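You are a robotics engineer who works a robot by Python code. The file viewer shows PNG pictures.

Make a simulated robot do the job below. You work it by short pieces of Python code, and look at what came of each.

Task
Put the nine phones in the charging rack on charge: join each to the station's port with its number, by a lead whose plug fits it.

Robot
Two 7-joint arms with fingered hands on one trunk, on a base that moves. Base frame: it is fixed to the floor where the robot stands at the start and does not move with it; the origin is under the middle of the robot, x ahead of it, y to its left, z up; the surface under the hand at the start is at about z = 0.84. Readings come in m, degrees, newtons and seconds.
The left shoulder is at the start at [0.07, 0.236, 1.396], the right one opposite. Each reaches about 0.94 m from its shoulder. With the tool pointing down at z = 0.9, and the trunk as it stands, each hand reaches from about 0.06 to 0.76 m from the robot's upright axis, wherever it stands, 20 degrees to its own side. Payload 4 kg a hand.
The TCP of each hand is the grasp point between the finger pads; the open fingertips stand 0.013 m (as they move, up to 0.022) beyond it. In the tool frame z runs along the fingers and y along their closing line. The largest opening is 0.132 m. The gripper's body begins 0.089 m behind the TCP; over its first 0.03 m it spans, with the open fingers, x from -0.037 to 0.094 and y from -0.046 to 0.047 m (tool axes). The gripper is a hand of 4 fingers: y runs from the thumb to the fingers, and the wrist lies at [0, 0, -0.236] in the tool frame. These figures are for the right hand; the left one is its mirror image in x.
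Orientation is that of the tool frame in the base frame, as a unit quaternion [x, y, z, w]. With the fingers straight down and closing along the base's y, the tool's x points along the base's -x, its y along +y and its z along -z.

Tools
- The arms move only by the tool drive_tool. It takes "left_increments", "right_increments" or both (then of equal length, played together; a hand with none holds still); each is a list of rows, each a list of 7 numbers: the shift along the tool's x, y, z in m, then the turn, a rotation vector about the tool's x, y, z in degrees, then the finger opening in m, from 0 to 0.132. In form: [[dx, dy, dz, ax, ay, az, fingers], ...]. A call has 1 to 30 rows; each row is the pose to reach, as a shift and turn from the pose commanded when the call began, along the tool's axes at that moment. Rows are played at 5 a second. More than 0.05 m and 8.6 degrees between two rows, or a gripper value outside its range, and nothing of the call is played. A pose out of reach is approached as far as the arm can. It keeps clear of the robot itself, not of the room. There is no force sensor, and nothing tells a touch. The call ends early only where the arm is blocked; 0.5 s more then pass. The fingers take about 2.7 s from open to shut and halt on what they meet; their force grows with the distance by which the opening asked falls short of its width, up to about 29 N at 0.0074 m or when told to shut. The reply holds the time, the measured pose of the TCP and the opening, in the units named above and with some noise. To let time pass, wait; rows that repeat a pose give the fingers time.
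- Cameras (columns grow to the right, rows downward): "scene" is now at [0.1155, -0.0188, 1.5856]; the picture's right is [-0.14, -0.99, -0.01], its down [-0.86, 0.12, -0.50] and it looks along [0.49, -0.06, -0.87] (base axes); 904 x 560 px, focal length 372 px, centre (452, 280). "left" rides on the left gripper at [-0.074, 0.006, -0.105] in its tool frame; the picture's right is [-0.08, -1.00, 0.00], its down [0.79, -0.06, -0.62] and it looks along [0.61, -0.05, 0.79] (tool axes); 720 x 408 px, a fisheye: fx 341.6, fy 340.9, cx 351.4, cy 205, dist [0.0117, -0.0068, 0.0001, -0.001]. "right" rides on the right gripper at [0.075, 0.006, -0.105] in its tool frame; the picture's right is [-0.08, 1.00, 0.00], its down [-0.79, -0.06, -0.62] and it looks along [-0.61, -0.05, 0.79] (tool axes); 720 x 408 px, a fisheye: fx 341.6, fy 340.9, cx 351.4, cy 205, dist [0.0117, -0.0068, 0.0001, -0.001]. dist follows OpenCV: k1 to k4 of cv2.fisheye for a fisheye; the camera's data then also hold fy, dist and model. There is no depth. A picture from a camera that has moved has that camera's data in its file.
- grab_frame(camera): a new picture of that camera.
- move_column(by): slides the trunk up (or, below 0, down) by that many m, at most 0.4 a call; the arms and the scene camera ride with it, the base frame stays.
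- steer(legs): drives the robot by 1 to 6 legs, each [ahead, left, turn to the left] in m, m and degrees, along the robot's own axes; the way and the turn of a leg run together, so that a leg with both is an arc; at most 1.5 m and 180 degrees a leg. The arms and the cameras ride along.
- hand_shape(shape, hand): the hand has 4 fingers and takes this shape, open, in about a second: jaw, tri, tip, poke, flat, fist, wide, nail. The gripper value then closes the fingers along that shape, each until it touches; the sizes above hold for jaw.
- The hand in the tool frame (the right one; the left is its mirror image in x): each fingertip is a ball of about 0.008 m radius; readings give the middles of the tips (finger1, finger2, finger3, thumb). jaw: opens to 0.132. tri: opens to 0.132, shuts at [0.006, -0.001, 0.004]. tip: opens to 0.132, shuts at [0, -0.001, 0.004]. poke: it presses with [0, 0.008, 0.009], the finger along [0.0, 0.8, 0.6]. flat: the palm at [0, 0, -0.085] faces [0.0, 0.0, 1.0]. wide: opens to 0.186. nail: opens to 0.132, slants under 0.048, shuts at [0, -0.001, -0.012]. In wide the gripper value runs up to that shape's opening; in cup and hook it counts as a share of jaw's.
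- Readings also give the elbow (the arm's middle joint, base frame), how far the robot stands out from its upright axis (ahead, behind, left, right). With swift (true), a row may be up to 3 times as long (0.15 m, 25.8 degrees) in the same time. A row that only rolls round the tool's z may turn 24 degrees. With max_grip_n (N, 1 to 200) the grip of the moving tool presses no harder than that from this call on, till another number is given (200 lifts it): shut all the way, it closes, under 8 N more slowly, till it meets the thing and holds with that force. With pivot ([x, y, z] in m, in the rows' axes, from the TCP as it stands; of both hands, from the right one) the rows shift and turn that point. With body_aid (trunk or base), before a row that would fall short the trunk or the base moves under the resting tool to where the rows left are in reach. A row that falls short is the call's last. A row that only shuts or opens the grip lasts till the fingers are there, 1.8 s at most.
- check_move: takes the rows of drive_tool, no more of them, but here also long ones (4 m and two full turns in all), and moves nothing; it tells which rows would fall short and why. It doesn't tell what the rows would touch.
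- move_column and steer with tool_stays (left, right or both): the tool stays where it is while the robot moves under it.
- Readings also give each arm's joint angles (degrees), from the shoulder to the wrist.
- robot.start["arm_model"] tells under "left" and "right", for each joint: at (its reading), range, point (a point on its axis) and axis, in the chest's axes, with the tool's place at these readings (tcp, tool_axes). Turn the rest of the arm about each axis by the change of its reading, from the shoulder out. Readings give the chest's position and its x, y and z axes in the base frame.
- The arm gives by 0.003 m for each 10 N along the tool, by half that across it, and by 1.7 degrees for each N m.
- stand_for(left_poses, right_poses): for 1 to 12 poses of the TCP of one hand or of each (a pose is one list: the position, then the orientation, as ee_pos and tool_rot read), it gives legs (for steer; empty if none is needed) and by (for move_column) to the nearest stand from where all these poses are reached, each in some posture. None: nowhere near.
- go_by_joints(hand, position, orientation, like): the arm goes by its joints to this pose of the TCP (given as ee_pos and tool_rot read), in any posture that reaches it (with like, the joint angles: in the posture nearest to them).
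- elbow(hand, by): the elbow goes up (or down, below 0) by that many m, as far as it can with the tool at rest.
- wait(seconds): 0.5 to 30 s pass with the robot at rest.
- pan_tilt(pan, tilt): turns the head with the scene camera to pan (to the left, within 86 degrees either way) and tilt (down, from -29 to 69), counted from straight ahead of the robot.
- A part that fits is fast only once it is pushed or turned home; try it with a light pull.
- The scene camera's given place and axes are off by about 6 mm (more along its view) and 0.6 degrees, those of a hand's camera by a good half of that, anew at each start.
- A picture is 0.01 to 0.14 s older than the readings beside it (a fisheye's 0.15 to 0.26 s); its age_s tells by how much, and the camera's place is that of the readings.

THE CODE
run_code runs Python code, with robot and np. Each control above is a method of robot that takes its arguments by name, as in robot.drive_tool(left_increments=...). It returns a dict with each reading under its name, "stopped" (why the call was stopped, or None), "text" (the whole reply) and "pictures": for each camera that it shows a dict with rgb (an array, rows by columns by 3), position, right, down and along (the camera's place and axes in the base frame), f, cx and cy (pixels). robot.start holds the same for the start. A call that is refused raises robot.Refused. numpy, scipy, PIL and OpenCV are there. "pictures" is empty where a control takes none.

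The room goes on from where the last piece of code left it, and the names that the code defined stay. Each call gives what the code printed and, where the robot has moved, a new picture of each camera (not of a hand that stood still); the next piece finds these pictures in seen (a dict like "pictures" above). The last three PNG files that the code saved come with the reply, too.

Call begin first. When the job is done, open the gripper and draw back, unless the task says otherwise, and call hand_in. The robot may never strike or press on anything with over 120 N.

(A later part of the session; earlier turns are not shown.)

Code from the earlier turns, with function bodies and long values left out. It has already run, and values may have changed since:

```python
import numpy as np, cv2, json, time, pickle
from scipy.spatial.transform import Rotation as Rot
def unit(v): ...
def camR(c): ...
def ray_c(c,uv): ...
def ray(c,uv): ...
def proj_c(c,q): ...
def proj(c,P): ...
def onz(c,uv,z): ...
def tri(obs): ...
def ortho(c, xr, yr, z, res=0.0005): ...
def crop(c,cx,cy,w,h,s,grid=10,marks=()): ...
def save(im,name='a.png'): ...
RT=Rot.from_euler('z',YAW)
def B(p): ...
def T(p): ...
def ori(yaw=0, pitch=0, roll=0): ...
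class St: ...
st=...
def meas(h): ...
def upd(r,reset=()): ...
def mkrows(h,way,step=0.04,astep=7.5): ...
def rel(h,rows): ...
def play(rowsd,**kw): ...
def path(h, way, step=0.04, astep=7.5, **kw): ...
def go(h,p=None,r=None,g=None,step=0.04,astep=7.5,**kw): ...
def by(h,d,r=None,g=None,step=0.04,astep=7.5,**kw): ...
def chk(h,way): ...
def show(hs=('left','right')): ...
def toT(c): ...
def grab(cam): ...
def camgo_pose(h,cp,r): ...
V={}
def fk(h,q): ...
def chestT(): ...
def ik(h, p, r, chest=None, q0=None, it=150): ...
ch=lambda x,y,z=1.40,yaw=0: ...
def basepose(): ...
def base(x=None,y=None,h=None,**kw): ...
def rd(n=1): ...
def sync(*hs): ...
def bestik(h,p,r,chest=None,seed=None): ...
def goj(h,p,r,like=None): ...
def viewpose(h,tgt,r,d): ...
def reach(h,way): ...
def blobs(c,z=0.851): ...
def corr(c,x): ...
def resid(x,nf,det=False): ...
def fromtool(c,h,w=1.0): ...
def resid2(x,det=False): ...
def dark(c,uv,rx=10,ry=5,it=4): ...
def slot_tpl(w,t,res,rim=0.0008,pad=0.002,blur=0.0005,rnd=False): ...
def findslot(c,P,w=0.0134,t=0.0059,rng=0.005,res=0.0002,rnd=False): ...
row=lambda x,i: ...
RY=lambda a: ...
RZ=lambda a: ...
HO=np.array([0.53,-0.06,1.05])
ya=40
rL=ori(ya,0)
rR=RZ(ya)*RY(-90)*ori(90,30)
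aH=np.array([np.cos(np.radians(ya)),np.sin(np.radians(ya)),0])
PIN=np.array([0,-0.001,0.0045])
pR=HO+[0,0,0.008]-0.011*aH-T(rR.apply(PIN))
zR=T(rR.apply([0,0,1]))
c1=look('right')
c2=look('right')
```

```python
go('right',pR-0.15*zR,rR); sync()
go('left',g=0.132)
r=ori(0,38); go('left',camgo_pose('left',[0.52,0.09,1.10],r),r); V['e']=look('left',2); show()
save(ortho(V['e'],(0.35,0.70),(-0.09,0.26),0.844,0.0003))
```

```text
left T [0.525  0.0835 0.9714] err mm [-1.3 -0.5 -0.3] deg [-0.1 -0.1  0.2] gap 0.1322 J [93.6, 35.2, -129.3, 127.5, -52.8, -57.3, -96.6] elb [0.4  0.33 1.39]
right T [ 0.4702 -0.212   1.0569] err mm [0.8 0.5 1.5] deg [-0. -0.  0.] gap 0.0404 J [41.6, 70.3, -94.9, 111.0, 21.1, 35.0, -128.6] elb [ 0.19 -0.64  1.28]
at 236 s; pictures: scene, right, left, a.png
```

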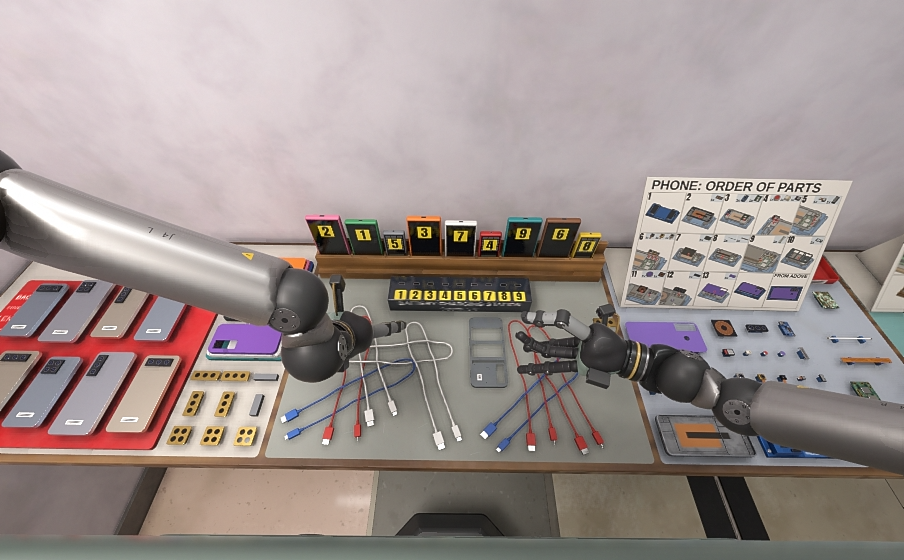

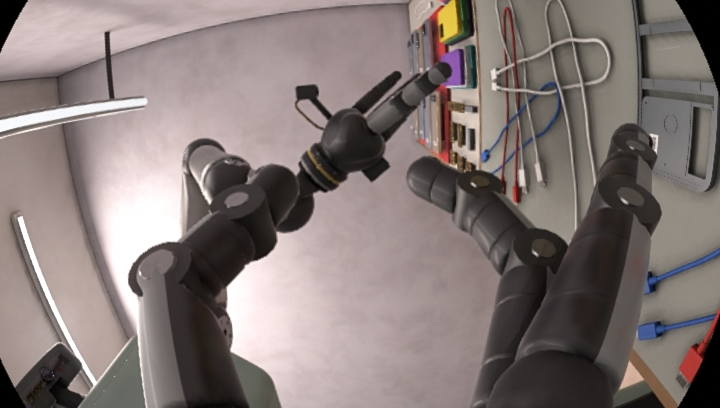

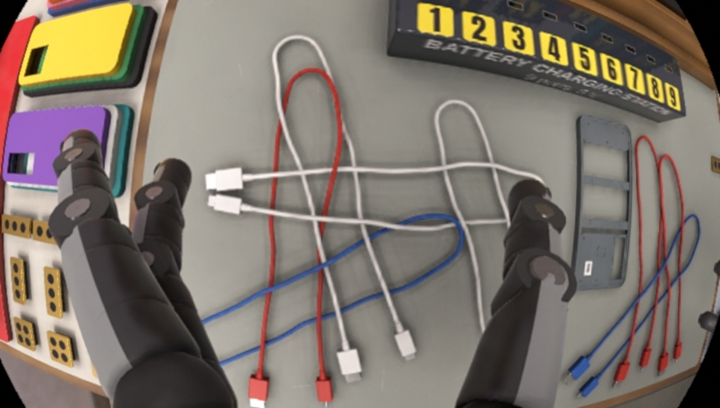

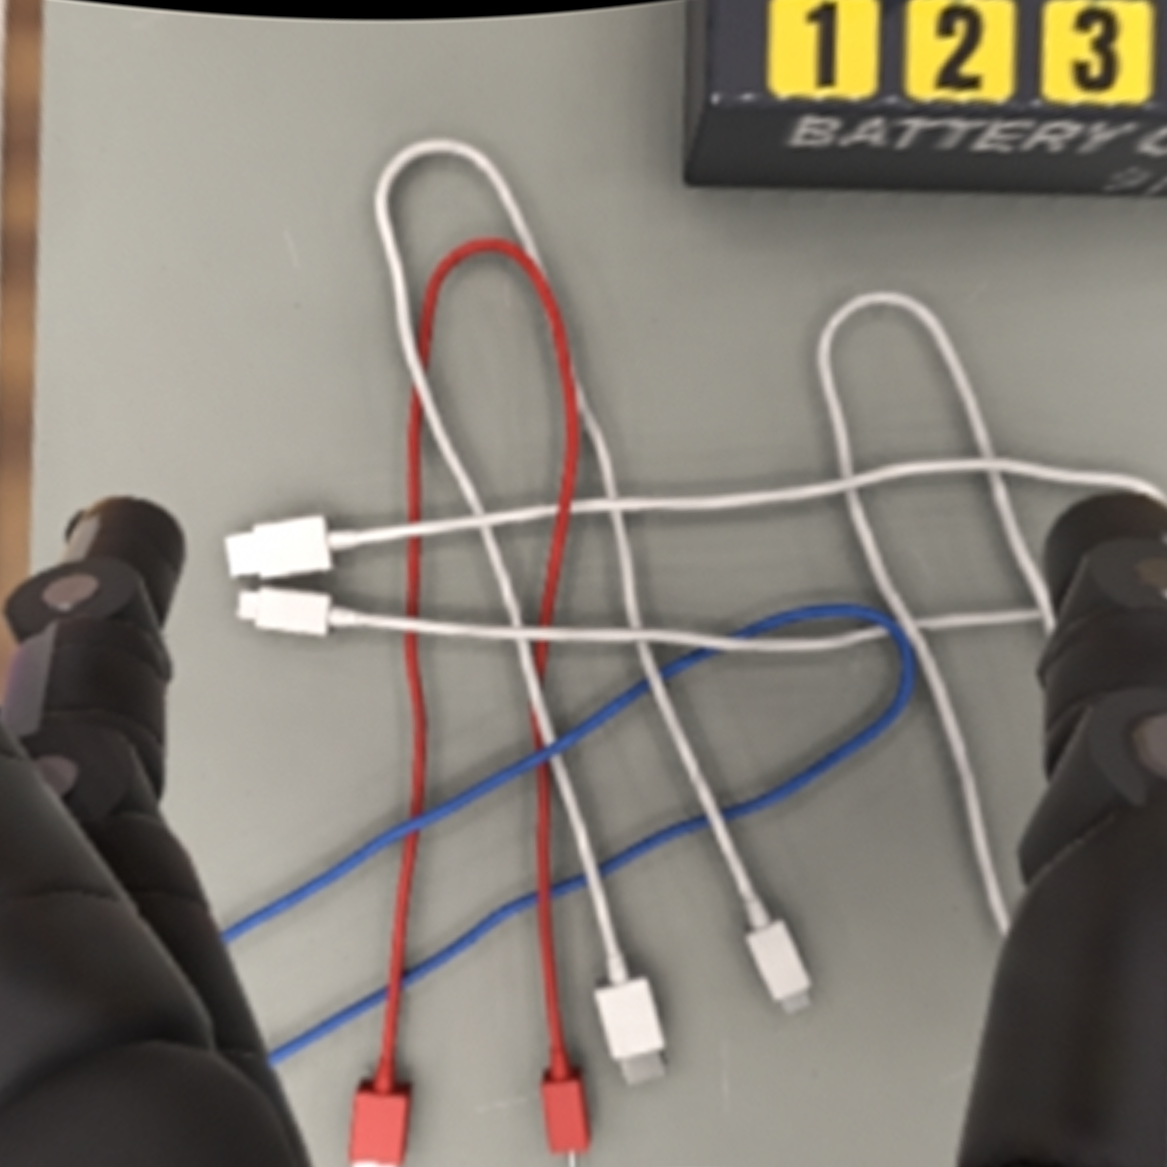

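```python
src=r'''
from scipy.ndimage import map_coordinates
DIM={'A':dict(L=0.022,W=0.016,H=0.008,l=0.010,w=0.012,h=0.0045),
     'C':dict(L=0.022,W=0.012,H=0.007,l=0.0065,w=0.0083,h=0.0025),
     'M':dict(L=0.022,W=0.012,H=0.007,l=0.006,w=0.0069,h=0.002),
     'P':dict(L=0.022,W=0.012,H=0.007,l=0.009,w=0.002,h=0.002)}
# plug frame: origin at the middle of the body's front face, x to the tip, y width, z thickness
def boxes(k):
    d=DIM[k] if isinstance(k,str) else k
    return [(np.array([-d['L'],-d['W']/2,-d['H']/2]),np.array([0,d['W']/2,d['H']/2])),(np.array([0,-d['w']/2,-d['h']/2]),np.array([d['l'],d['w']/2,d['h']/2])),(np.array([-d['L']-0.008,-0.0024,-0.0024]),np.array([-d['L'],0.0024,0.0024]))]
def hit_box(o,P,lo,hi):
    d=P-o; d=np.where(abs(d)<1e-12,1e-12,d); t0=(lo-o)/d; t1=(hi-o)/d
    tn=np.minimum(t0,t1).max(1); tf=np.maximum(t0,t1).min(1); return (tn<tf)&(tn<0.997)&(tf>0)
def hit_sph(o,P,C,r):
    d=P-o; L=np.linalg.norm(d,axis=1); u=d/L[:,None]; t=np.minimum((C-o)@u.T,L[None])
    return (np.linalg.norm(o+t[...,None]*u[None]-C[:,None],axis=2)<r[:,None]).any(0)
def fingersph(h,tp,tr,tips,shape):
    ang=np.radians(45 if shape=='tip' else 70); C=[]; r=[]
    for i,sg,rad in ((1,1,0.0085),(3,-1,0.0098)):
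        for s in np.arange(0,0.03,0.004):
            C.append(tips[i]+s*np.array([0,sg*np.sin(ang),-np.cos(ang)])); r.append(rad+(0.002 if s>0.015 else 0))
    return tp+tr.apply(np.array(C)),np.array(r)
def samples(k,c,p,R,occ=None,step=0.001):
    o=R.inv().apply(np.asarray(c['position'])-p); bx=boxes(k); E=[]; F=[]
    for bi,(lo,hi) in enumerate(bx[:2]):
        for ax in range(3):
            a1,a2=[i for i in range(3) if i!=ax]
            for s1 in (0,1):
                for s2 in (0,1):
                    v1=(o[a1]>hi[a1]) if s1 else (o[a1]<lo[a1]); v2=(o[a2]>hi[a2]) if s2 else (o[a2]<lo[a2])
                    if not(v1 or v2): continue
                    if bi==1 and ax!=0 and s1==0: continue
                    n=max(1,int((hi[ax]-lo[ax])/step)-1)
                    for t in (np.arange(n)+1)/(n+1):
                        q=np.zeros(3); q[ax]=lo[ax]+t*(hi[ax]-lo[ax]); q[a1]=(lo,hi)[s1][a1]; q[a2]=(lo,hi)[s2][a2]
                        E.append(np.r_[q,np.eye(3)[ax],bi,v1!=v2])
    E=np.array(E); keep=np.ones(len(E),bool)
    for bi,(lo,hi) in enumerate(bx): keep&=~(hit_box(o,E[:,:3],lo,hi)&(E[:,6]!=bi))
    if occ is not None: keep&=~hit_sph(np.asarray(c['position']),p+R.apply(E[:,:3]),*occ)
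    return E[keep]
def colmap(c,col):
    im=c['rgb'].astype(np.float32); R,G,Bl=im[...,0],im[...,1],im[...,2]
    if col=='red': return np.clip(((R-np.maximum(G,Bl))/(R+15)-0.15)/0.3,0,1)
    if col=='blue': return np.clip(((Bl-R)/(Bl+15)-0.1)/0.3,0,1)
    return np.clip((im.min(2)-c.get('wlo',110))/c.get('wsp',90),0,1)
def samp(im,uv):
    sh=uv.shape[:-1]; u=uv.reshape(-1,2).astype(np.float32); n=len(u); m=-(-n//1000)*1000
    u=np.vstack([u,np.zeros((m-n,2),np.float32)]).reshape(-1,1000,2)
    o=cv2.remap(im,u[...,0],u[...,1],cv2.INTER_LINEAR); return o.reshape(m,-1)[:n].reshape(*sh,-1)
def fitplug(k,col,cams,p,R,sig,occs=None,iters=14,N=500,seed=0,prior=0.004,about=-0.011,wm=0.5):
    # sig: 6 sigmas in the plug frame (m, rad)
    rng=np.random.default_rng(seed); sig=np.asarray(sig,float); mu=np.zeros(6); Cv=np.eye(6); c0=np.array([about,0,0])
    occs=occs or [None]*len(cams); cm=[colmap(c,col) for c in cams]; ims=[np.sqrt(c['rgb'].astype(np.float32)/255) for c in cams]
    def pose(x):
        d=Rot.from_rotvec(x[3:]*sig[3:]); return p+R.apply(c0+x[:3]*sig[:3]-d.apply(c0)),R*d
    for it in range(iters):
        bl=max(0.5,3.0*0.72**it); X=rng.multivariate_normal(mu,Cv,N); X[0]=mu; pm,Rm=pose(mu); S=np.zeros(N)
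        Ms=R.as_matrix()@Rot.from_rotvec(X[:,3:]*sig[3:]).as_matrix(); Ps=p+R.apply(c0+X[:,:3]*sig[:3])-Ms@c0
        for c,m,im,oc in zip(cams,cm,ims,occs):
            E=samples(k,c,pm,Rm,oc)
            if len(E)==0: continue
            u0=proj(c,pm+Rm.apply(E[:,:3])); t=proj(c,pm+Rm.apply(E[:,:3]+0.0005*E[:,3:6]))-u0; ln=np.linalg.norm(t,axis=1); t/=ln[:,None]+1e-9
            nr=np.c_[-t[:,1],t[:,0]]; nr*=np.sign(((u0-proj(c,pm+Rm.apply([-0.011,0,0])))*nr).sum(1))[:,None]
            wl=np.minimum(ln/np.percentile(ln,90),1)
            uv=proj(c,(np.einsum('nij,mj->nmi',Ms,E[:,:3])+Ps[:,None]).reshape(-1,3)).reshape(N,-1,2); d=max(0.8,bl)*nr
            mb=cv2.GaussianBlur(m,(0,0),bl); ib=cv2.GaussianBlur(im,(0,0),bl)
            g=np.tanh(np.linalg.norm(samp(ib,uv+d)-samp(ib,uv-d),axis=2)/0.3); gm=(samp(mb,uv-d)-samp(mb,uv+d))[...,0]
            body=E[:,6]==0; sil=E[:,7]>0
            S+=(g*wl*np.where(body,np.where(sil,0.6,0.2),np.where(sil,wm,0.1))+gm*wl*(body&sil)).sum(1)/40
        S-=prior*(X**2).sum(1); idx=np.argsort(-S)[:N//12]; Y=X[idx]; mu=Y.mean(0); Cv=0.3*Cv+0.7*np.cov(Y.T)*1.5+1e-6*np.eye(6)
    pm,Rm=pose(mu); return pm,Rm,float(S[idx].mean())
def overlay(c,k,p,R,occ=None,w=110,h=110,s=5,marks=(),about=-0.008,grid=10):
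    uv=proj(c,p+R.apply([about,0,0])); o=crop(c,uv[0],uv[1],w,h,s,grid,marks); x0=int(round(uv[0]-w/2)); y0=int(round(uv[1]-h/2))
    E=samples(k,c,p,R,occ,0.0012)
    for u in proj(c,p+R.apply(E[:,:3])): cv2.circle(o,(int(round((u[0]-x0+0.5)*s-0.5)),int(round((u[1]-y0+0.5)*s-0.5))),1,(0,255,0),-1)
    return o
ZT=0.840
def flat(k,col,cams,xy,yaw,sp=0.004,sa=8,dz=0.0):
    R=Rot.from_euler('z',yaw,degrees=True); p=np.array([xy[0],xy[1],ZT+DIM[k]['H']/2+dz])+R.apply([0.011,0,0])
    best=max((fitplug(k,col,cams,p,R,[sp,sp,1e-6,1e-6,1e-6,np.radians(sa)],seed=s,N=300) for s in range(2)),key=lambda t:t[2])
    return best
def yawof(R): a=R.apply([1,0,0]); return np.degrees(np.arctan2(a[1],a[0]))
'''
open('lib8.py','w').write(src); exec(src)
for k in ('a','b','c'):
    if 'tp' not in V[k]: V[k]=fix(V[k],'right')
t=time.time(); ims=[]
cams=[V['d'],V['c']]
for k,col,xy,yaw in (('A','red',(0.353,-0.238),178),('P','red',(0.363,-0.281),183),('M','blue',(0.345,-0.186),140)):
    p,R,sc=flat(k,col,[V['d']],xy,yaw)
    for H in (0.006,0.007,0.008,0.009):
        d=dict(DIM[k],H=H); o=fitplug(d,col,cams,p,R,[.001,.001,.002,1e-6,1e-6,.02]); print(k,H,o[0],round(o[2],3))
    ims.append(overlay(V['d'],k,p,R,w=100,h=100)); print(k,p,yawof(R),sc)
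print(time.time()-t); save(np.hstack(ims))
```

```text
A 0.006 [ 0.342  -0.2376  0.8469] 2.66
A 0.007 [ 0.342  -0.2376  0.8464] 2.656
A 0.008 [ 0.342  -0.2376  0.8458] 2.657
A 0.009 [ 0.342  -0.2377  0.845 ] 2.669
A [ 0.3422 -0.2375  0.844 ] 176.03062127710345 1.4853435819011174
P 0.006 [ 0.3512 -0.2825  0.8448] 2.404
P 0.007 [ 0.3513 -0.2825  0.8445] 2.423
P 0.008 [ 0.3513 -0.2826  0.8442] 2.381
P 0.009 [ 0.3514 -0.2826  0.8439] 2.3
P [ 0.3516 -0.2827  0.8435] -176.68098291883706 1.4316324232199
M 0.006 [ 0.3379 -0.1792  0.8487] 2.171
M 0.007 [ 0.3378 -0.1792  0.8484] 2.109
M 0.008 [ 0.3378 -0.1792  0.8479] 2.024
M 0.009 [ 0.3378 -0.1792  0.8473] 1.948
M [ 0.3375 -0.1772  0.8435] 130.91735218104103 1.35745300347538
16.93857979774475
at 236 s; pictures: a.png
```

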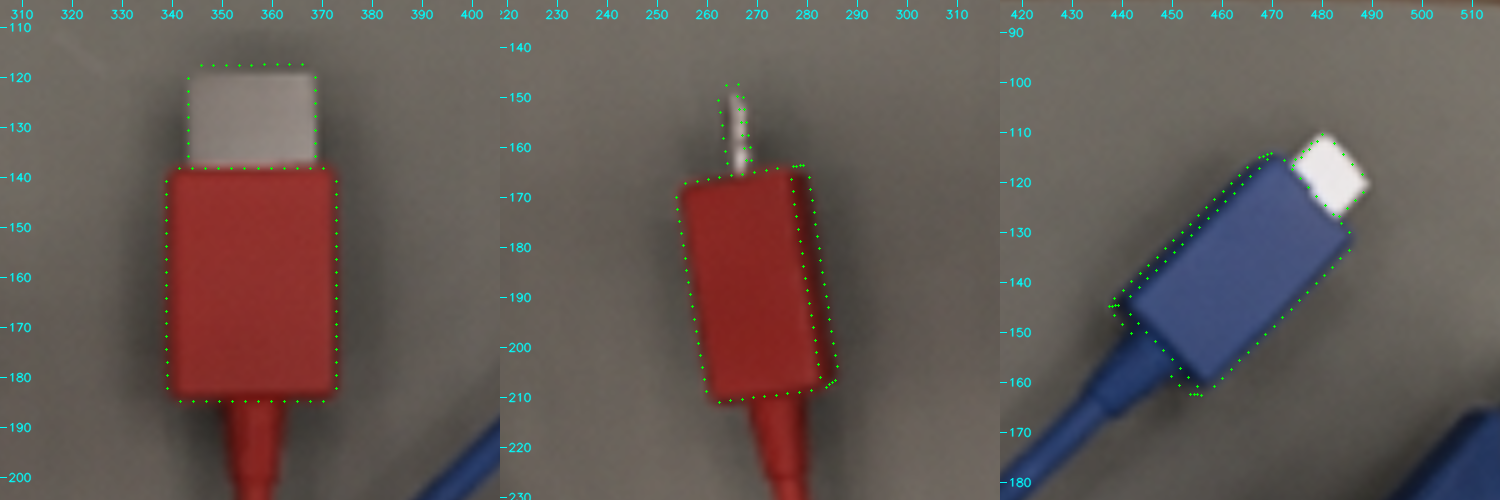

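```python
DIM['A']['l']=0.009; DIM['P']['l']=0.008
sync(); go('left',[0.52,0.05,1.05],ori(0,10),0.026)
mp,mr=mount('right'); p,q=meas('right'); cp=T(p+q.apply(mp)); al=T((q*mr).apply([0,0,1])); print(cp,al)
yw=np.degrees(np.arctan2(al[1],al[0])); tgt=cp+np.array([al[0],al[1],0])*0.22; tgt[2]=cp[2]-0.004
print(yw,tgt)
go('left',tgt,ori(yw,0)); sync(); go('right',g=0.132); c=look('right',2); show()
tp,tr=c['tool']['left']
ys=np.arange(0.12,-0.08,-0.00015); zs=np.arange(-0.07,0.01,0.00015); Z,Y=np.meshgrid(zs,ys,indexing='ij')
uv=proj(c,tp+tr.apply(np.c_[np.zeros(Y.size),Y.ravel(),Z.ravel()])).astype(np.float32)
o=cv2.remap(c['rgb'],uv[:,0].reshape(Y.shape),uv[:,1].reshape(Y.shape),cv2.INTER_CUBIC); o=(np.sqrt(o/255)*255).astype(np.uint8)
for z in np.arange(-0.03,0.001,0.005): i=int((z+0.07)/0.00015); o[i,::4]=(0,255,255); cv2.putText(o,'%d'%round(z*1000),(2,i),0,0.4,(0,255,255))
for y in np.arange(-0.07,0.12,0.01): j=int((0.12-y)/0.00015); o[::4,j]=(0,255,255); cv2.putText(o,'%d'%round(y*1000),(j,12),0,0.4,(0,255,255))
save(o); print(c['tips']['left'])
```

```text
[ 0.504  -0.3336  1.051 ] [-0.3046  0.9513  0.047 ]
107.75370787603052 [ 0.437  -0.1243  1.047 ]
left T [ 0.4386 -0.1254  1.0469] err mm [0.  0.5 0. ] deg [-0.2 -0.  -0.3] gap 0.0257 J [104.1, 4.3, -108.8, 108.7, -69.0, 7.6, 31.6] elb [0.44 0.14 1.46]
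right T [ 0.4704 -0.2133  1.0567] err mm [-0.5 -0.4  0.5] deg [-0. -0.  0.] gap 0.1307 J [41.8, 70.4, -94.9, 111.2, 20.9, 34.9, -128.6] elb [ 0.19 -0.64  1.27]
[[-0.0236  0.0987 -0.0091]
 [ 0.      0.0211 -0.0107]
 [ 0.0236  0.099  -0.0087]
 [-0.0003 -0.0232 -0.013 ]]
at 244 s; pictures: scene, right, left, a.png
```

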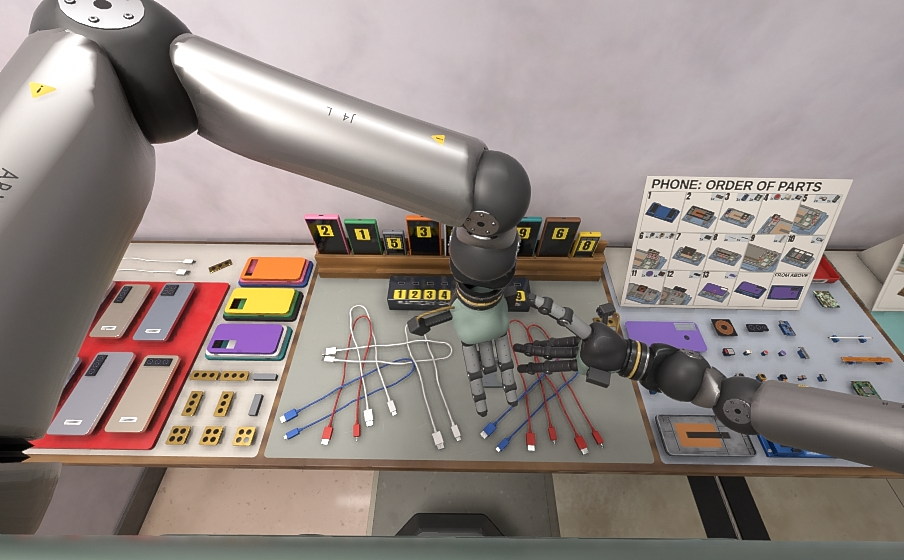

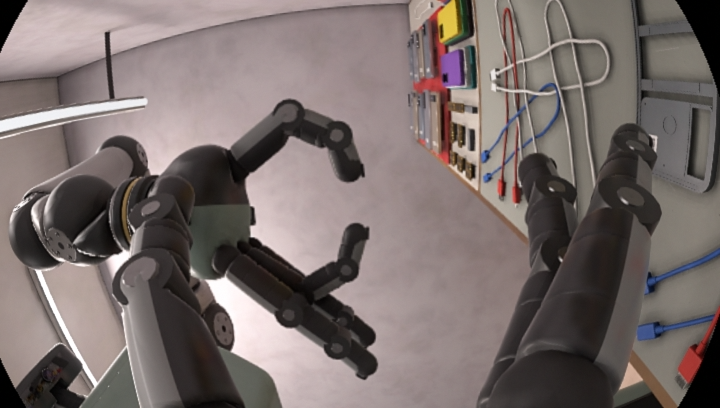

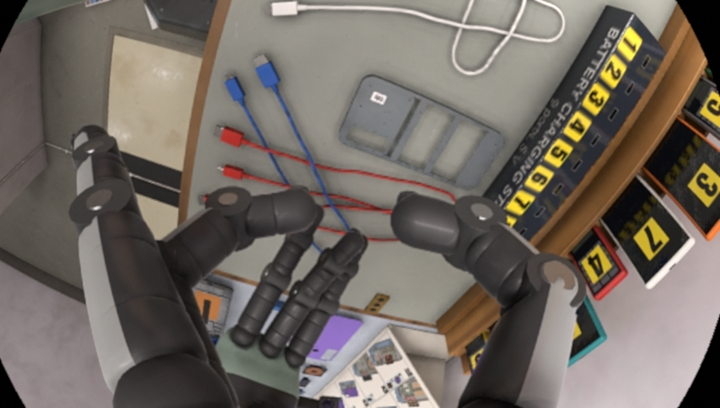

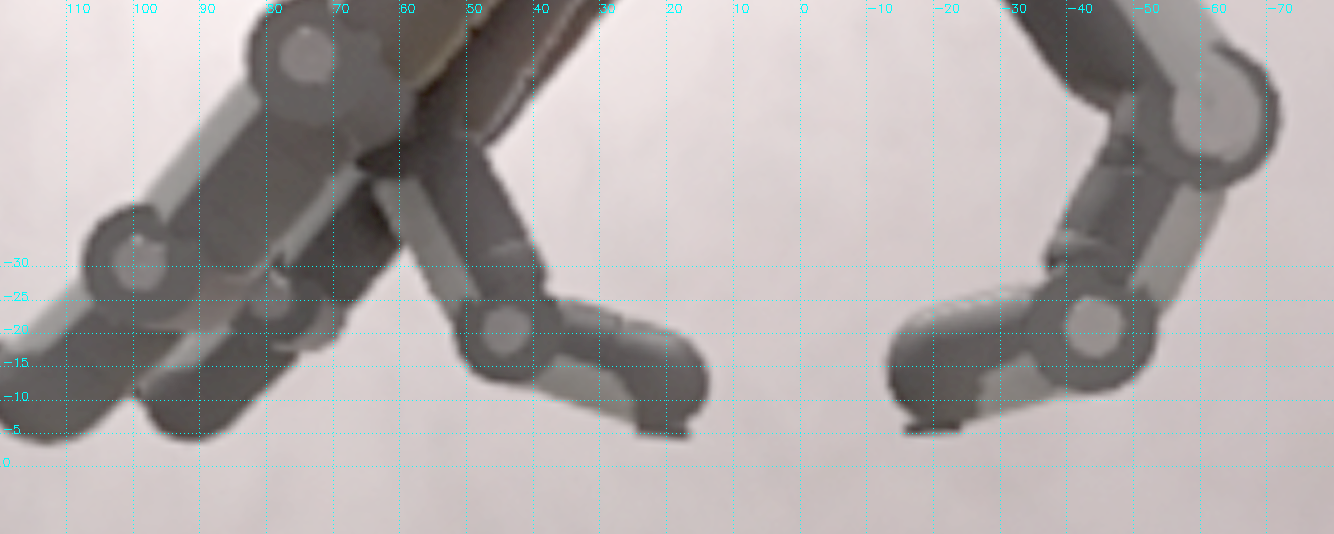

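```python
src=r'''
PIN=np.array([0,-0.001,0.0045])
def adopt(c): st.cmd[c['name']]=(B(c['tp']),RT*c['tr'])
def occ_of(c,shapes=None):
    Cs=[];rs=[]
    for h in ('left','right'):
        tp,tr=(c['tp'],c['tr']) if c['name']==h else c['tool'][h]
        C,r=fingersph(h,tp,tr,c['tips'][h],st.r[h+'_shape']); Cs.append(C); rs.append(r)
    return np.vstack(Cs),np.concatenate(rs)
def pickpose(p,R,h='left',back=0.006,roll=1.5,side=0.0,flip=False):
    yw=yawof(R)+(180 if (h=='right')!=flip else 0); r=ori(yw,0,roll); q=p+R.apply([-back,side,0]); q[2]=0
    q=q-T(r.apply([0,-0.001,0]))*[1,1,0]; return q,r
def hover(k,col,p,R,h='left',hz=0.03,gap=None,sp=0.003,sa=6,dz=0.0,name='a.png',**kw):
    q,r=pickpose(p,R,h,**kw); gap=gap or DIM[k]['W']+0.009
    sync(h); go(h,q+[0,0,ZT+hz],r,gap); c=look(h); oc=occ_of(c)
    p0=np.array(p); p0[2]=ZT+DIM[k]['H']/2+dz
    p,R,sc=max((fitplug(k,col,[c],p0,Rot.from_euler('z',yawof(R),degrees=True),[sp,sp,1e-6,1e-6,1e-6,np.radians(sa)],[oc],seed=s,N=300) for s in range(2)),key=lambda t:t[2])
    print('plug',p,round(yawof(R),1),'score',round(sc,2),'moved',np.round((p-p0)*1000,1)); st.c=c
    if name: save(overlay(c,k,p,R,oc,w=200,h=130,s=4,grid=20),name)
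    return p,R
'''
open('lib9.py','w').write(src); exec(src)
sync(); go('right',T(meas('right')[0])+[-0.02,-0.10,0],g=0.04)
p,R,sc=flat('A','blue',[V['a']],(0.396,0.228),118); print(p,yawof(R),sc)
go('left',[0.42,0.2,1.0],ori(118,0))
p,R=hover('A','blue',p,R); show()
```

```text
[0.3925 0.2334 0.844 ] 121.88087901255082 1.5504557057080803
plug [0.3921 0.2341 0.844 ] 121.4 score 1.18 moved [-0.4  0.8  0. ]
left T [0.3932 0.2273 0.8689] err mm [-1.6 -0.5 -1.1] deg [ 0.4 -0.3  0.2] gap 0.0257 J [80.2, 61.0, -122.0, 115.7, -54.4, -19.9, -7.8] elb [0.29 0.44 1.34]
right T [ 0.452  -0.3126  1.0542] err mm [ 1.5  0.7 -2.5] deg [0. 0. 0.] gap 0.0403 J [38.0, 78.3, -94.7, 103.9, 27.2, 49.8, -123.4] elb [ 0.15 -0.65  1.31]
at 251 s; pictures: scene, right, left, a.png
```

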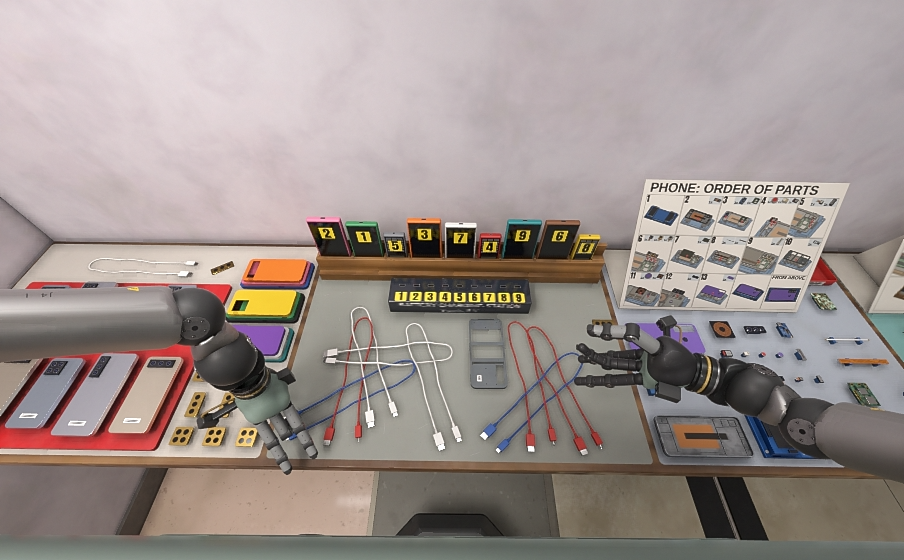

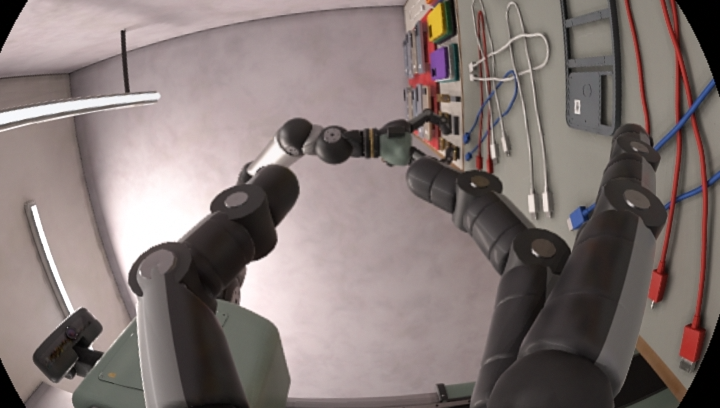

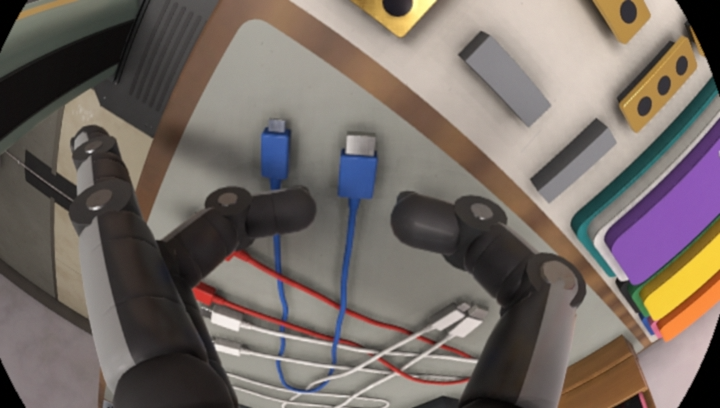

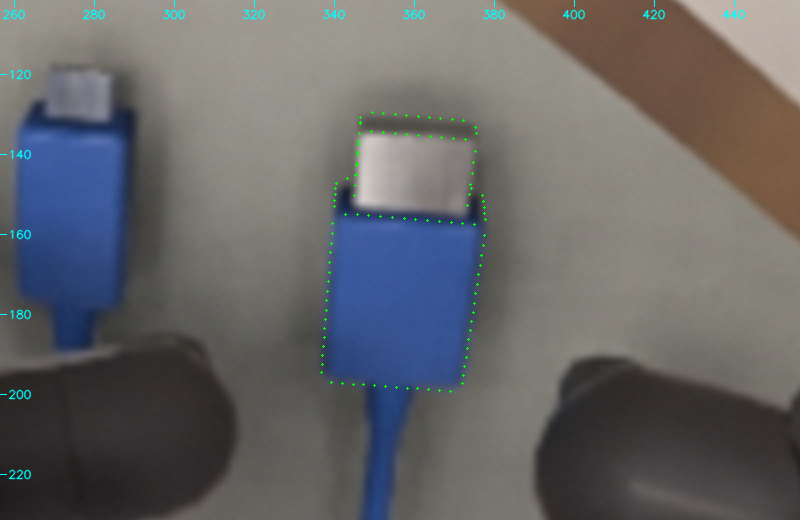

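```python
adopt(st.c); q,r=pickpose(p,R)
go('left',q+[0,0,0.848],r,step=0.01); 
for z in (0.843,0.840,0.838,0.836,0.835):
    go('left',q+[0,0,z],r); rd(); print(z,np.round(T(meas('left')[0]-st.cmd['left'][0])*1000,1),np.round(np.array(st.r['left_fingertips'])[:,1:].ravel()*1000,1))
c=look('left'); save(overlay(c,'A',p,R,occ_of(c),w=240,h=130,s=4,grid=20))
```

```text
0.843 [1.1 0.9 1.2] [ 98.7  -9.1  21.1 -10.7  99.   -8.7 -23.2 -13. ]
0.84 [ 1.7 -1.1  1.4] [ 98.7  -9.1  19.4 -11.2  99.   -8.7 -23.2 -13. ]
0.838 [1.7 1.3 2.7] [ 98.7  -9.1  19.6 -11.   99.   -8.7 -23.2 -13. ]
0.836 [1.8 1.4 4.9] [ 98.7  -9.1  19.6 -11.   99.   -8.7 -23.2 -13. ]
0.835 [1.6 0.5 5. ] [ 98.7  -9.1  19.6 -11.   99.   -8.7 -23.2 -13. ]
at 258 s; pictures: scene, left, a.png
```

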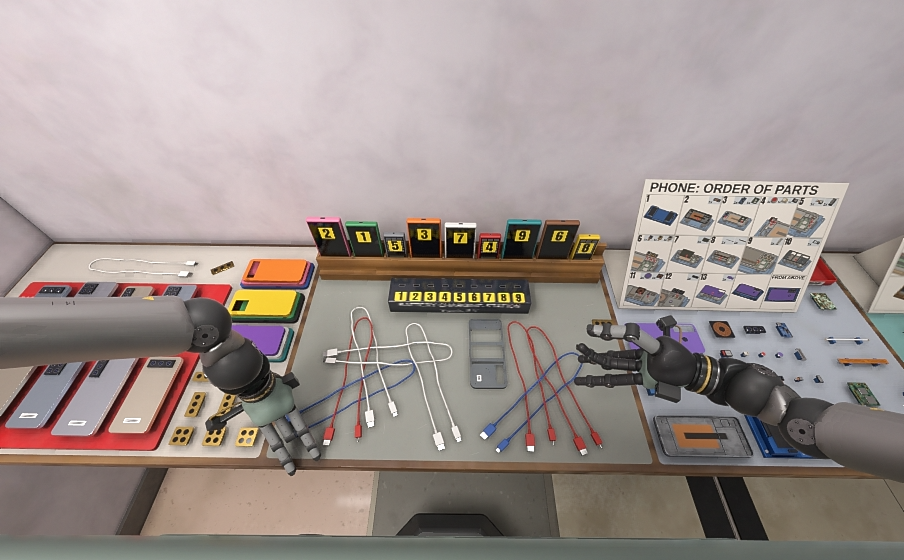

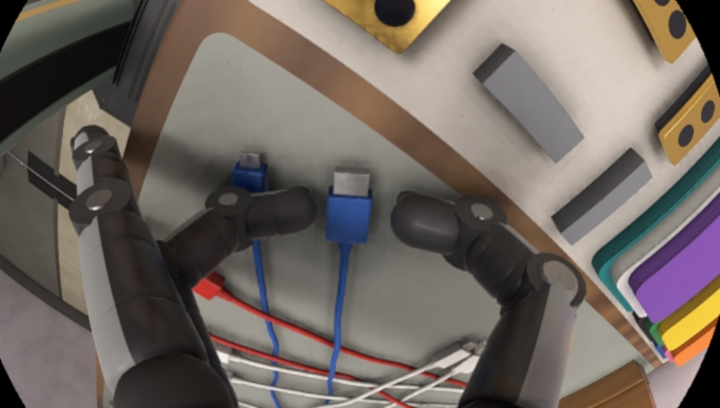

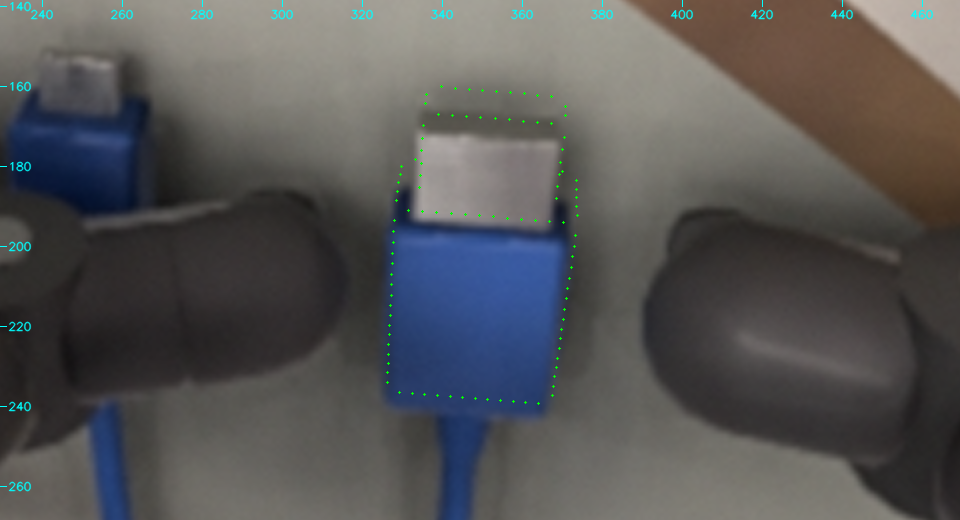

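```python
ZT=0.842
go('left',q+[0,0,0.8385],r); 
go('left',g=0.0,max_grip_n=6); rd(); print(st.r['left_finger_gap'],np.round(np.array(st.r['left_fingertips'])*1000,1).tolist())
c0=look('left')
by('left',[0,0,0.024],step=0.008); c1=look('left'); print(st.r['left_finger_gap'],np.round(np.array(st.r['left_fingertips'])*1000,1).tolist())
save(np.hstack([crop(c,352,210,180,130,4,20) for c in (c0,c1)]))
```

```text
0.0108 [[-23.5, 91.6, -3.9], [0.2, 10.6, -10.6], [22.5, 91.6, -4.7], [0.2, -16.1, -12.9]]
0.0098 [[-23.1, 78.5, 3.2], [0.2, 10.6, -10.6], [23.5, 78.6, 3.1], [0.2, -16.1, -12.9]]
at 262 s; pictures: scene, left, a.png
```

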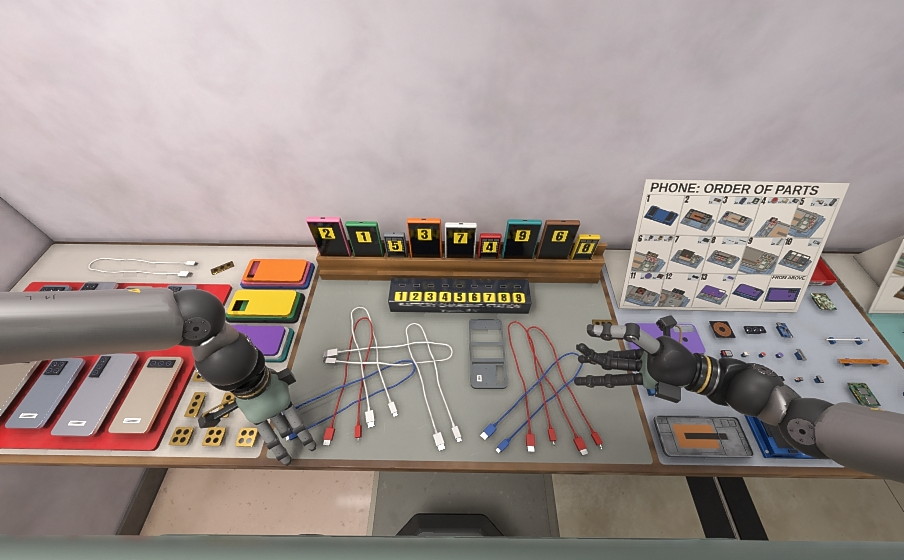

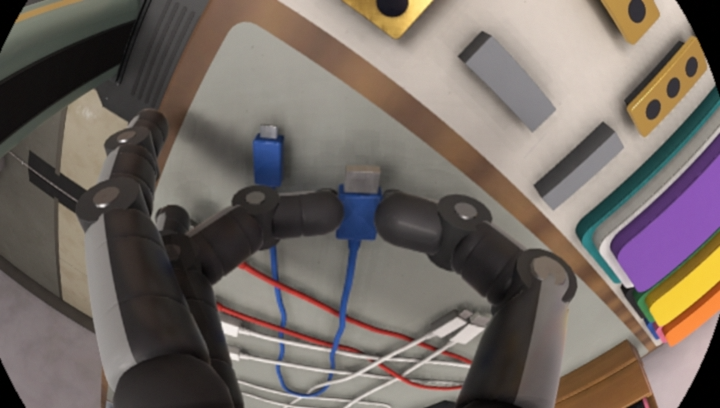

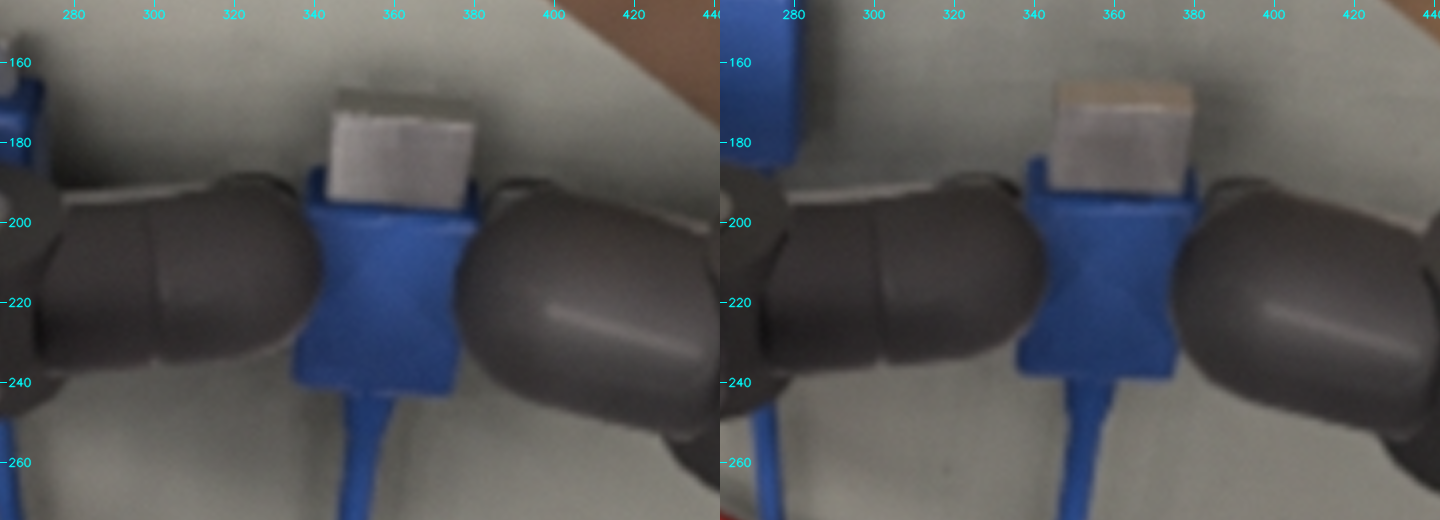

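```python
def tips(h): return (st.r[h+'_finger_gap'],np.round(np.array(st.r[h+'_fingertips'])*1000).astype(int).tolist())
by('left',[0,0,0.05],step=0.01); print(tips('left'))
for i in range(3):
    upd(robot.wait(seconds=2)); print(tips('left'))
c1=look('left')
save(crop(c1,352,210,180,130,4,20))
```

```text
(0.0097, [[-23, 78, 3], [0, 11, -11], [24, 79, 3], [0, -16, -13]])
(0.0097, [[-23, 78, 3], [0, 11, -11], [24, 79, 3], [0, -16, -13]])
(0.0097, [[-23, 78, 3], [0, 11, -11], [24, 79, 3], [0, -16, -13]])
(0.0097, [[-23, 78, 3], [0, 11, -11], [24, 79, 3], [0, -16, -13]])
at 270 s; pictures: scene, left, a.png
```

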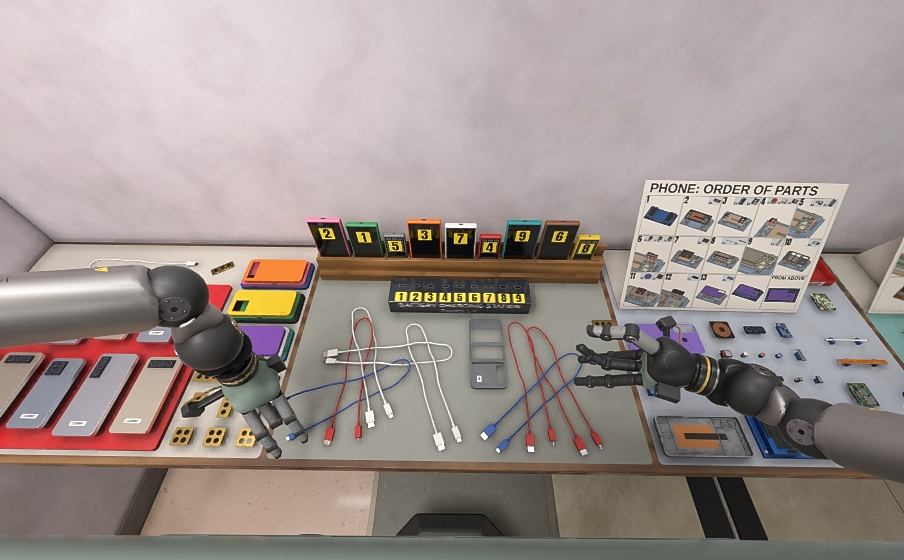

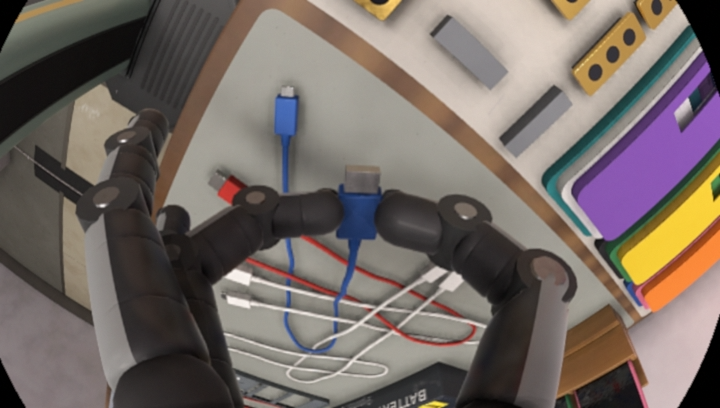

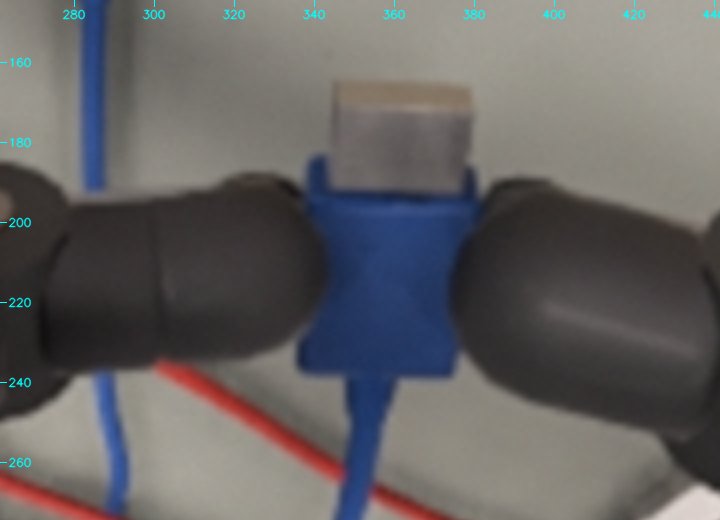

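```python
def sc(name='a.png',s=3.2,box=(300,260,700,480)):
    c=grab('scene'); x0,y0,x1,y1=box; save(crop(c,(x0+x1)/2,(y0+y1)/2,x1-x0,y1-y0,s,0),name); return c
go('left',[0.42,0.22,1.06],ori(115,0),step=0.015); print(tips('left')); show('left')
_=sc(box=(220,280,560,480))
```

```text
(0.0077, [[-23, 79, 4], [0, 11, -10], [23, 78, 3], [0, -16, -12]])
left T [0.4203 0.2218 1.0607] err mm [0.3 1.8 0.7] deg [-0.2  0.2 -0. ] gap 0.0077 J [107.6, 66.2, -116.0, 130.7, -77.8, -0.9, -1.7] elb [0.27 0.45 1.43]
at 273 s; pictures: scene, left, a.png
```

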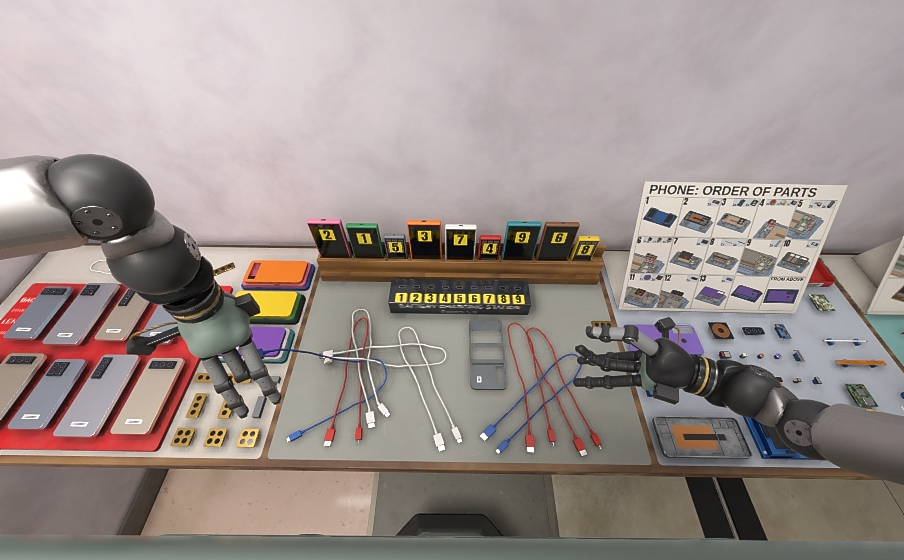

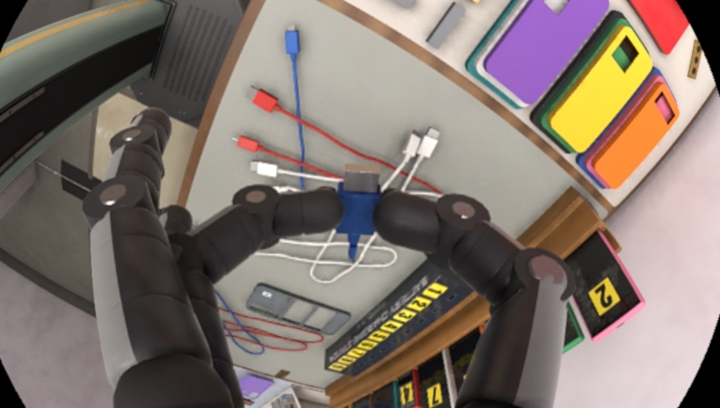

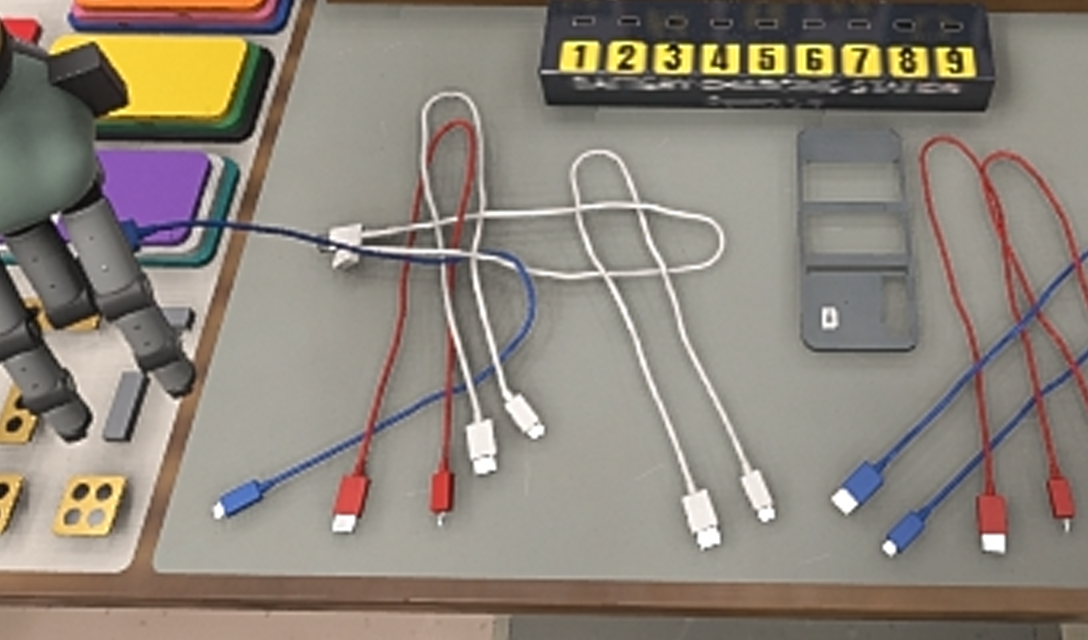

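```python
c0=look('left')
way=[([0.47,0.15,1.13],ori(60,20),None),([0.55,0.10,1.24],ori(10,55),None)]
print(chk('left',way+[([0.58,0.10,1.38],ori(0,75),None)]))
path('left',way,step=0.015,astep=6); print(tips('left')); show('left'); c1=look('left')
save(np.hstack([crop(c,352,210,140,110,4,20) for c in (c0,c1)]),'b.png')
_=sc(box=(220,200,560,480),s=2.6)
```

```text
left hand would fall short: row 3 (row 3: joint 4, 5 at its end (1 is at the shoulder); short by 0.145 m and 25.0 degrees; the last pose is in reach with the trunk moved by -0.1 m; with body_aid the robot looks for a place from which the rows are in reach)
left fingertips at the last pose, as now bent (base frame): [[0.619, -0.001, 1.401], [0.581, -0.059, 1.383], [0.607, 0.003, 1.357], [0.571, -0.084, 1.384]]
(0.0075, [[-23, 79, 4], [0, 11, -10], [23, 78, 3], [0, -16, -12]])
left T [0.5516 0.1065 1.2364] err mm [ 1.6  6.5 -3.6] deg [-1.3  1.6  2.3] gap 0.0075 J [133.1, 23.6, -124.2, 144.4, -83.4, -30.9, -47.9] elb [0.36 0.26 1.61]
at 280 s; pictures: scene, left, b.png, a.png
```

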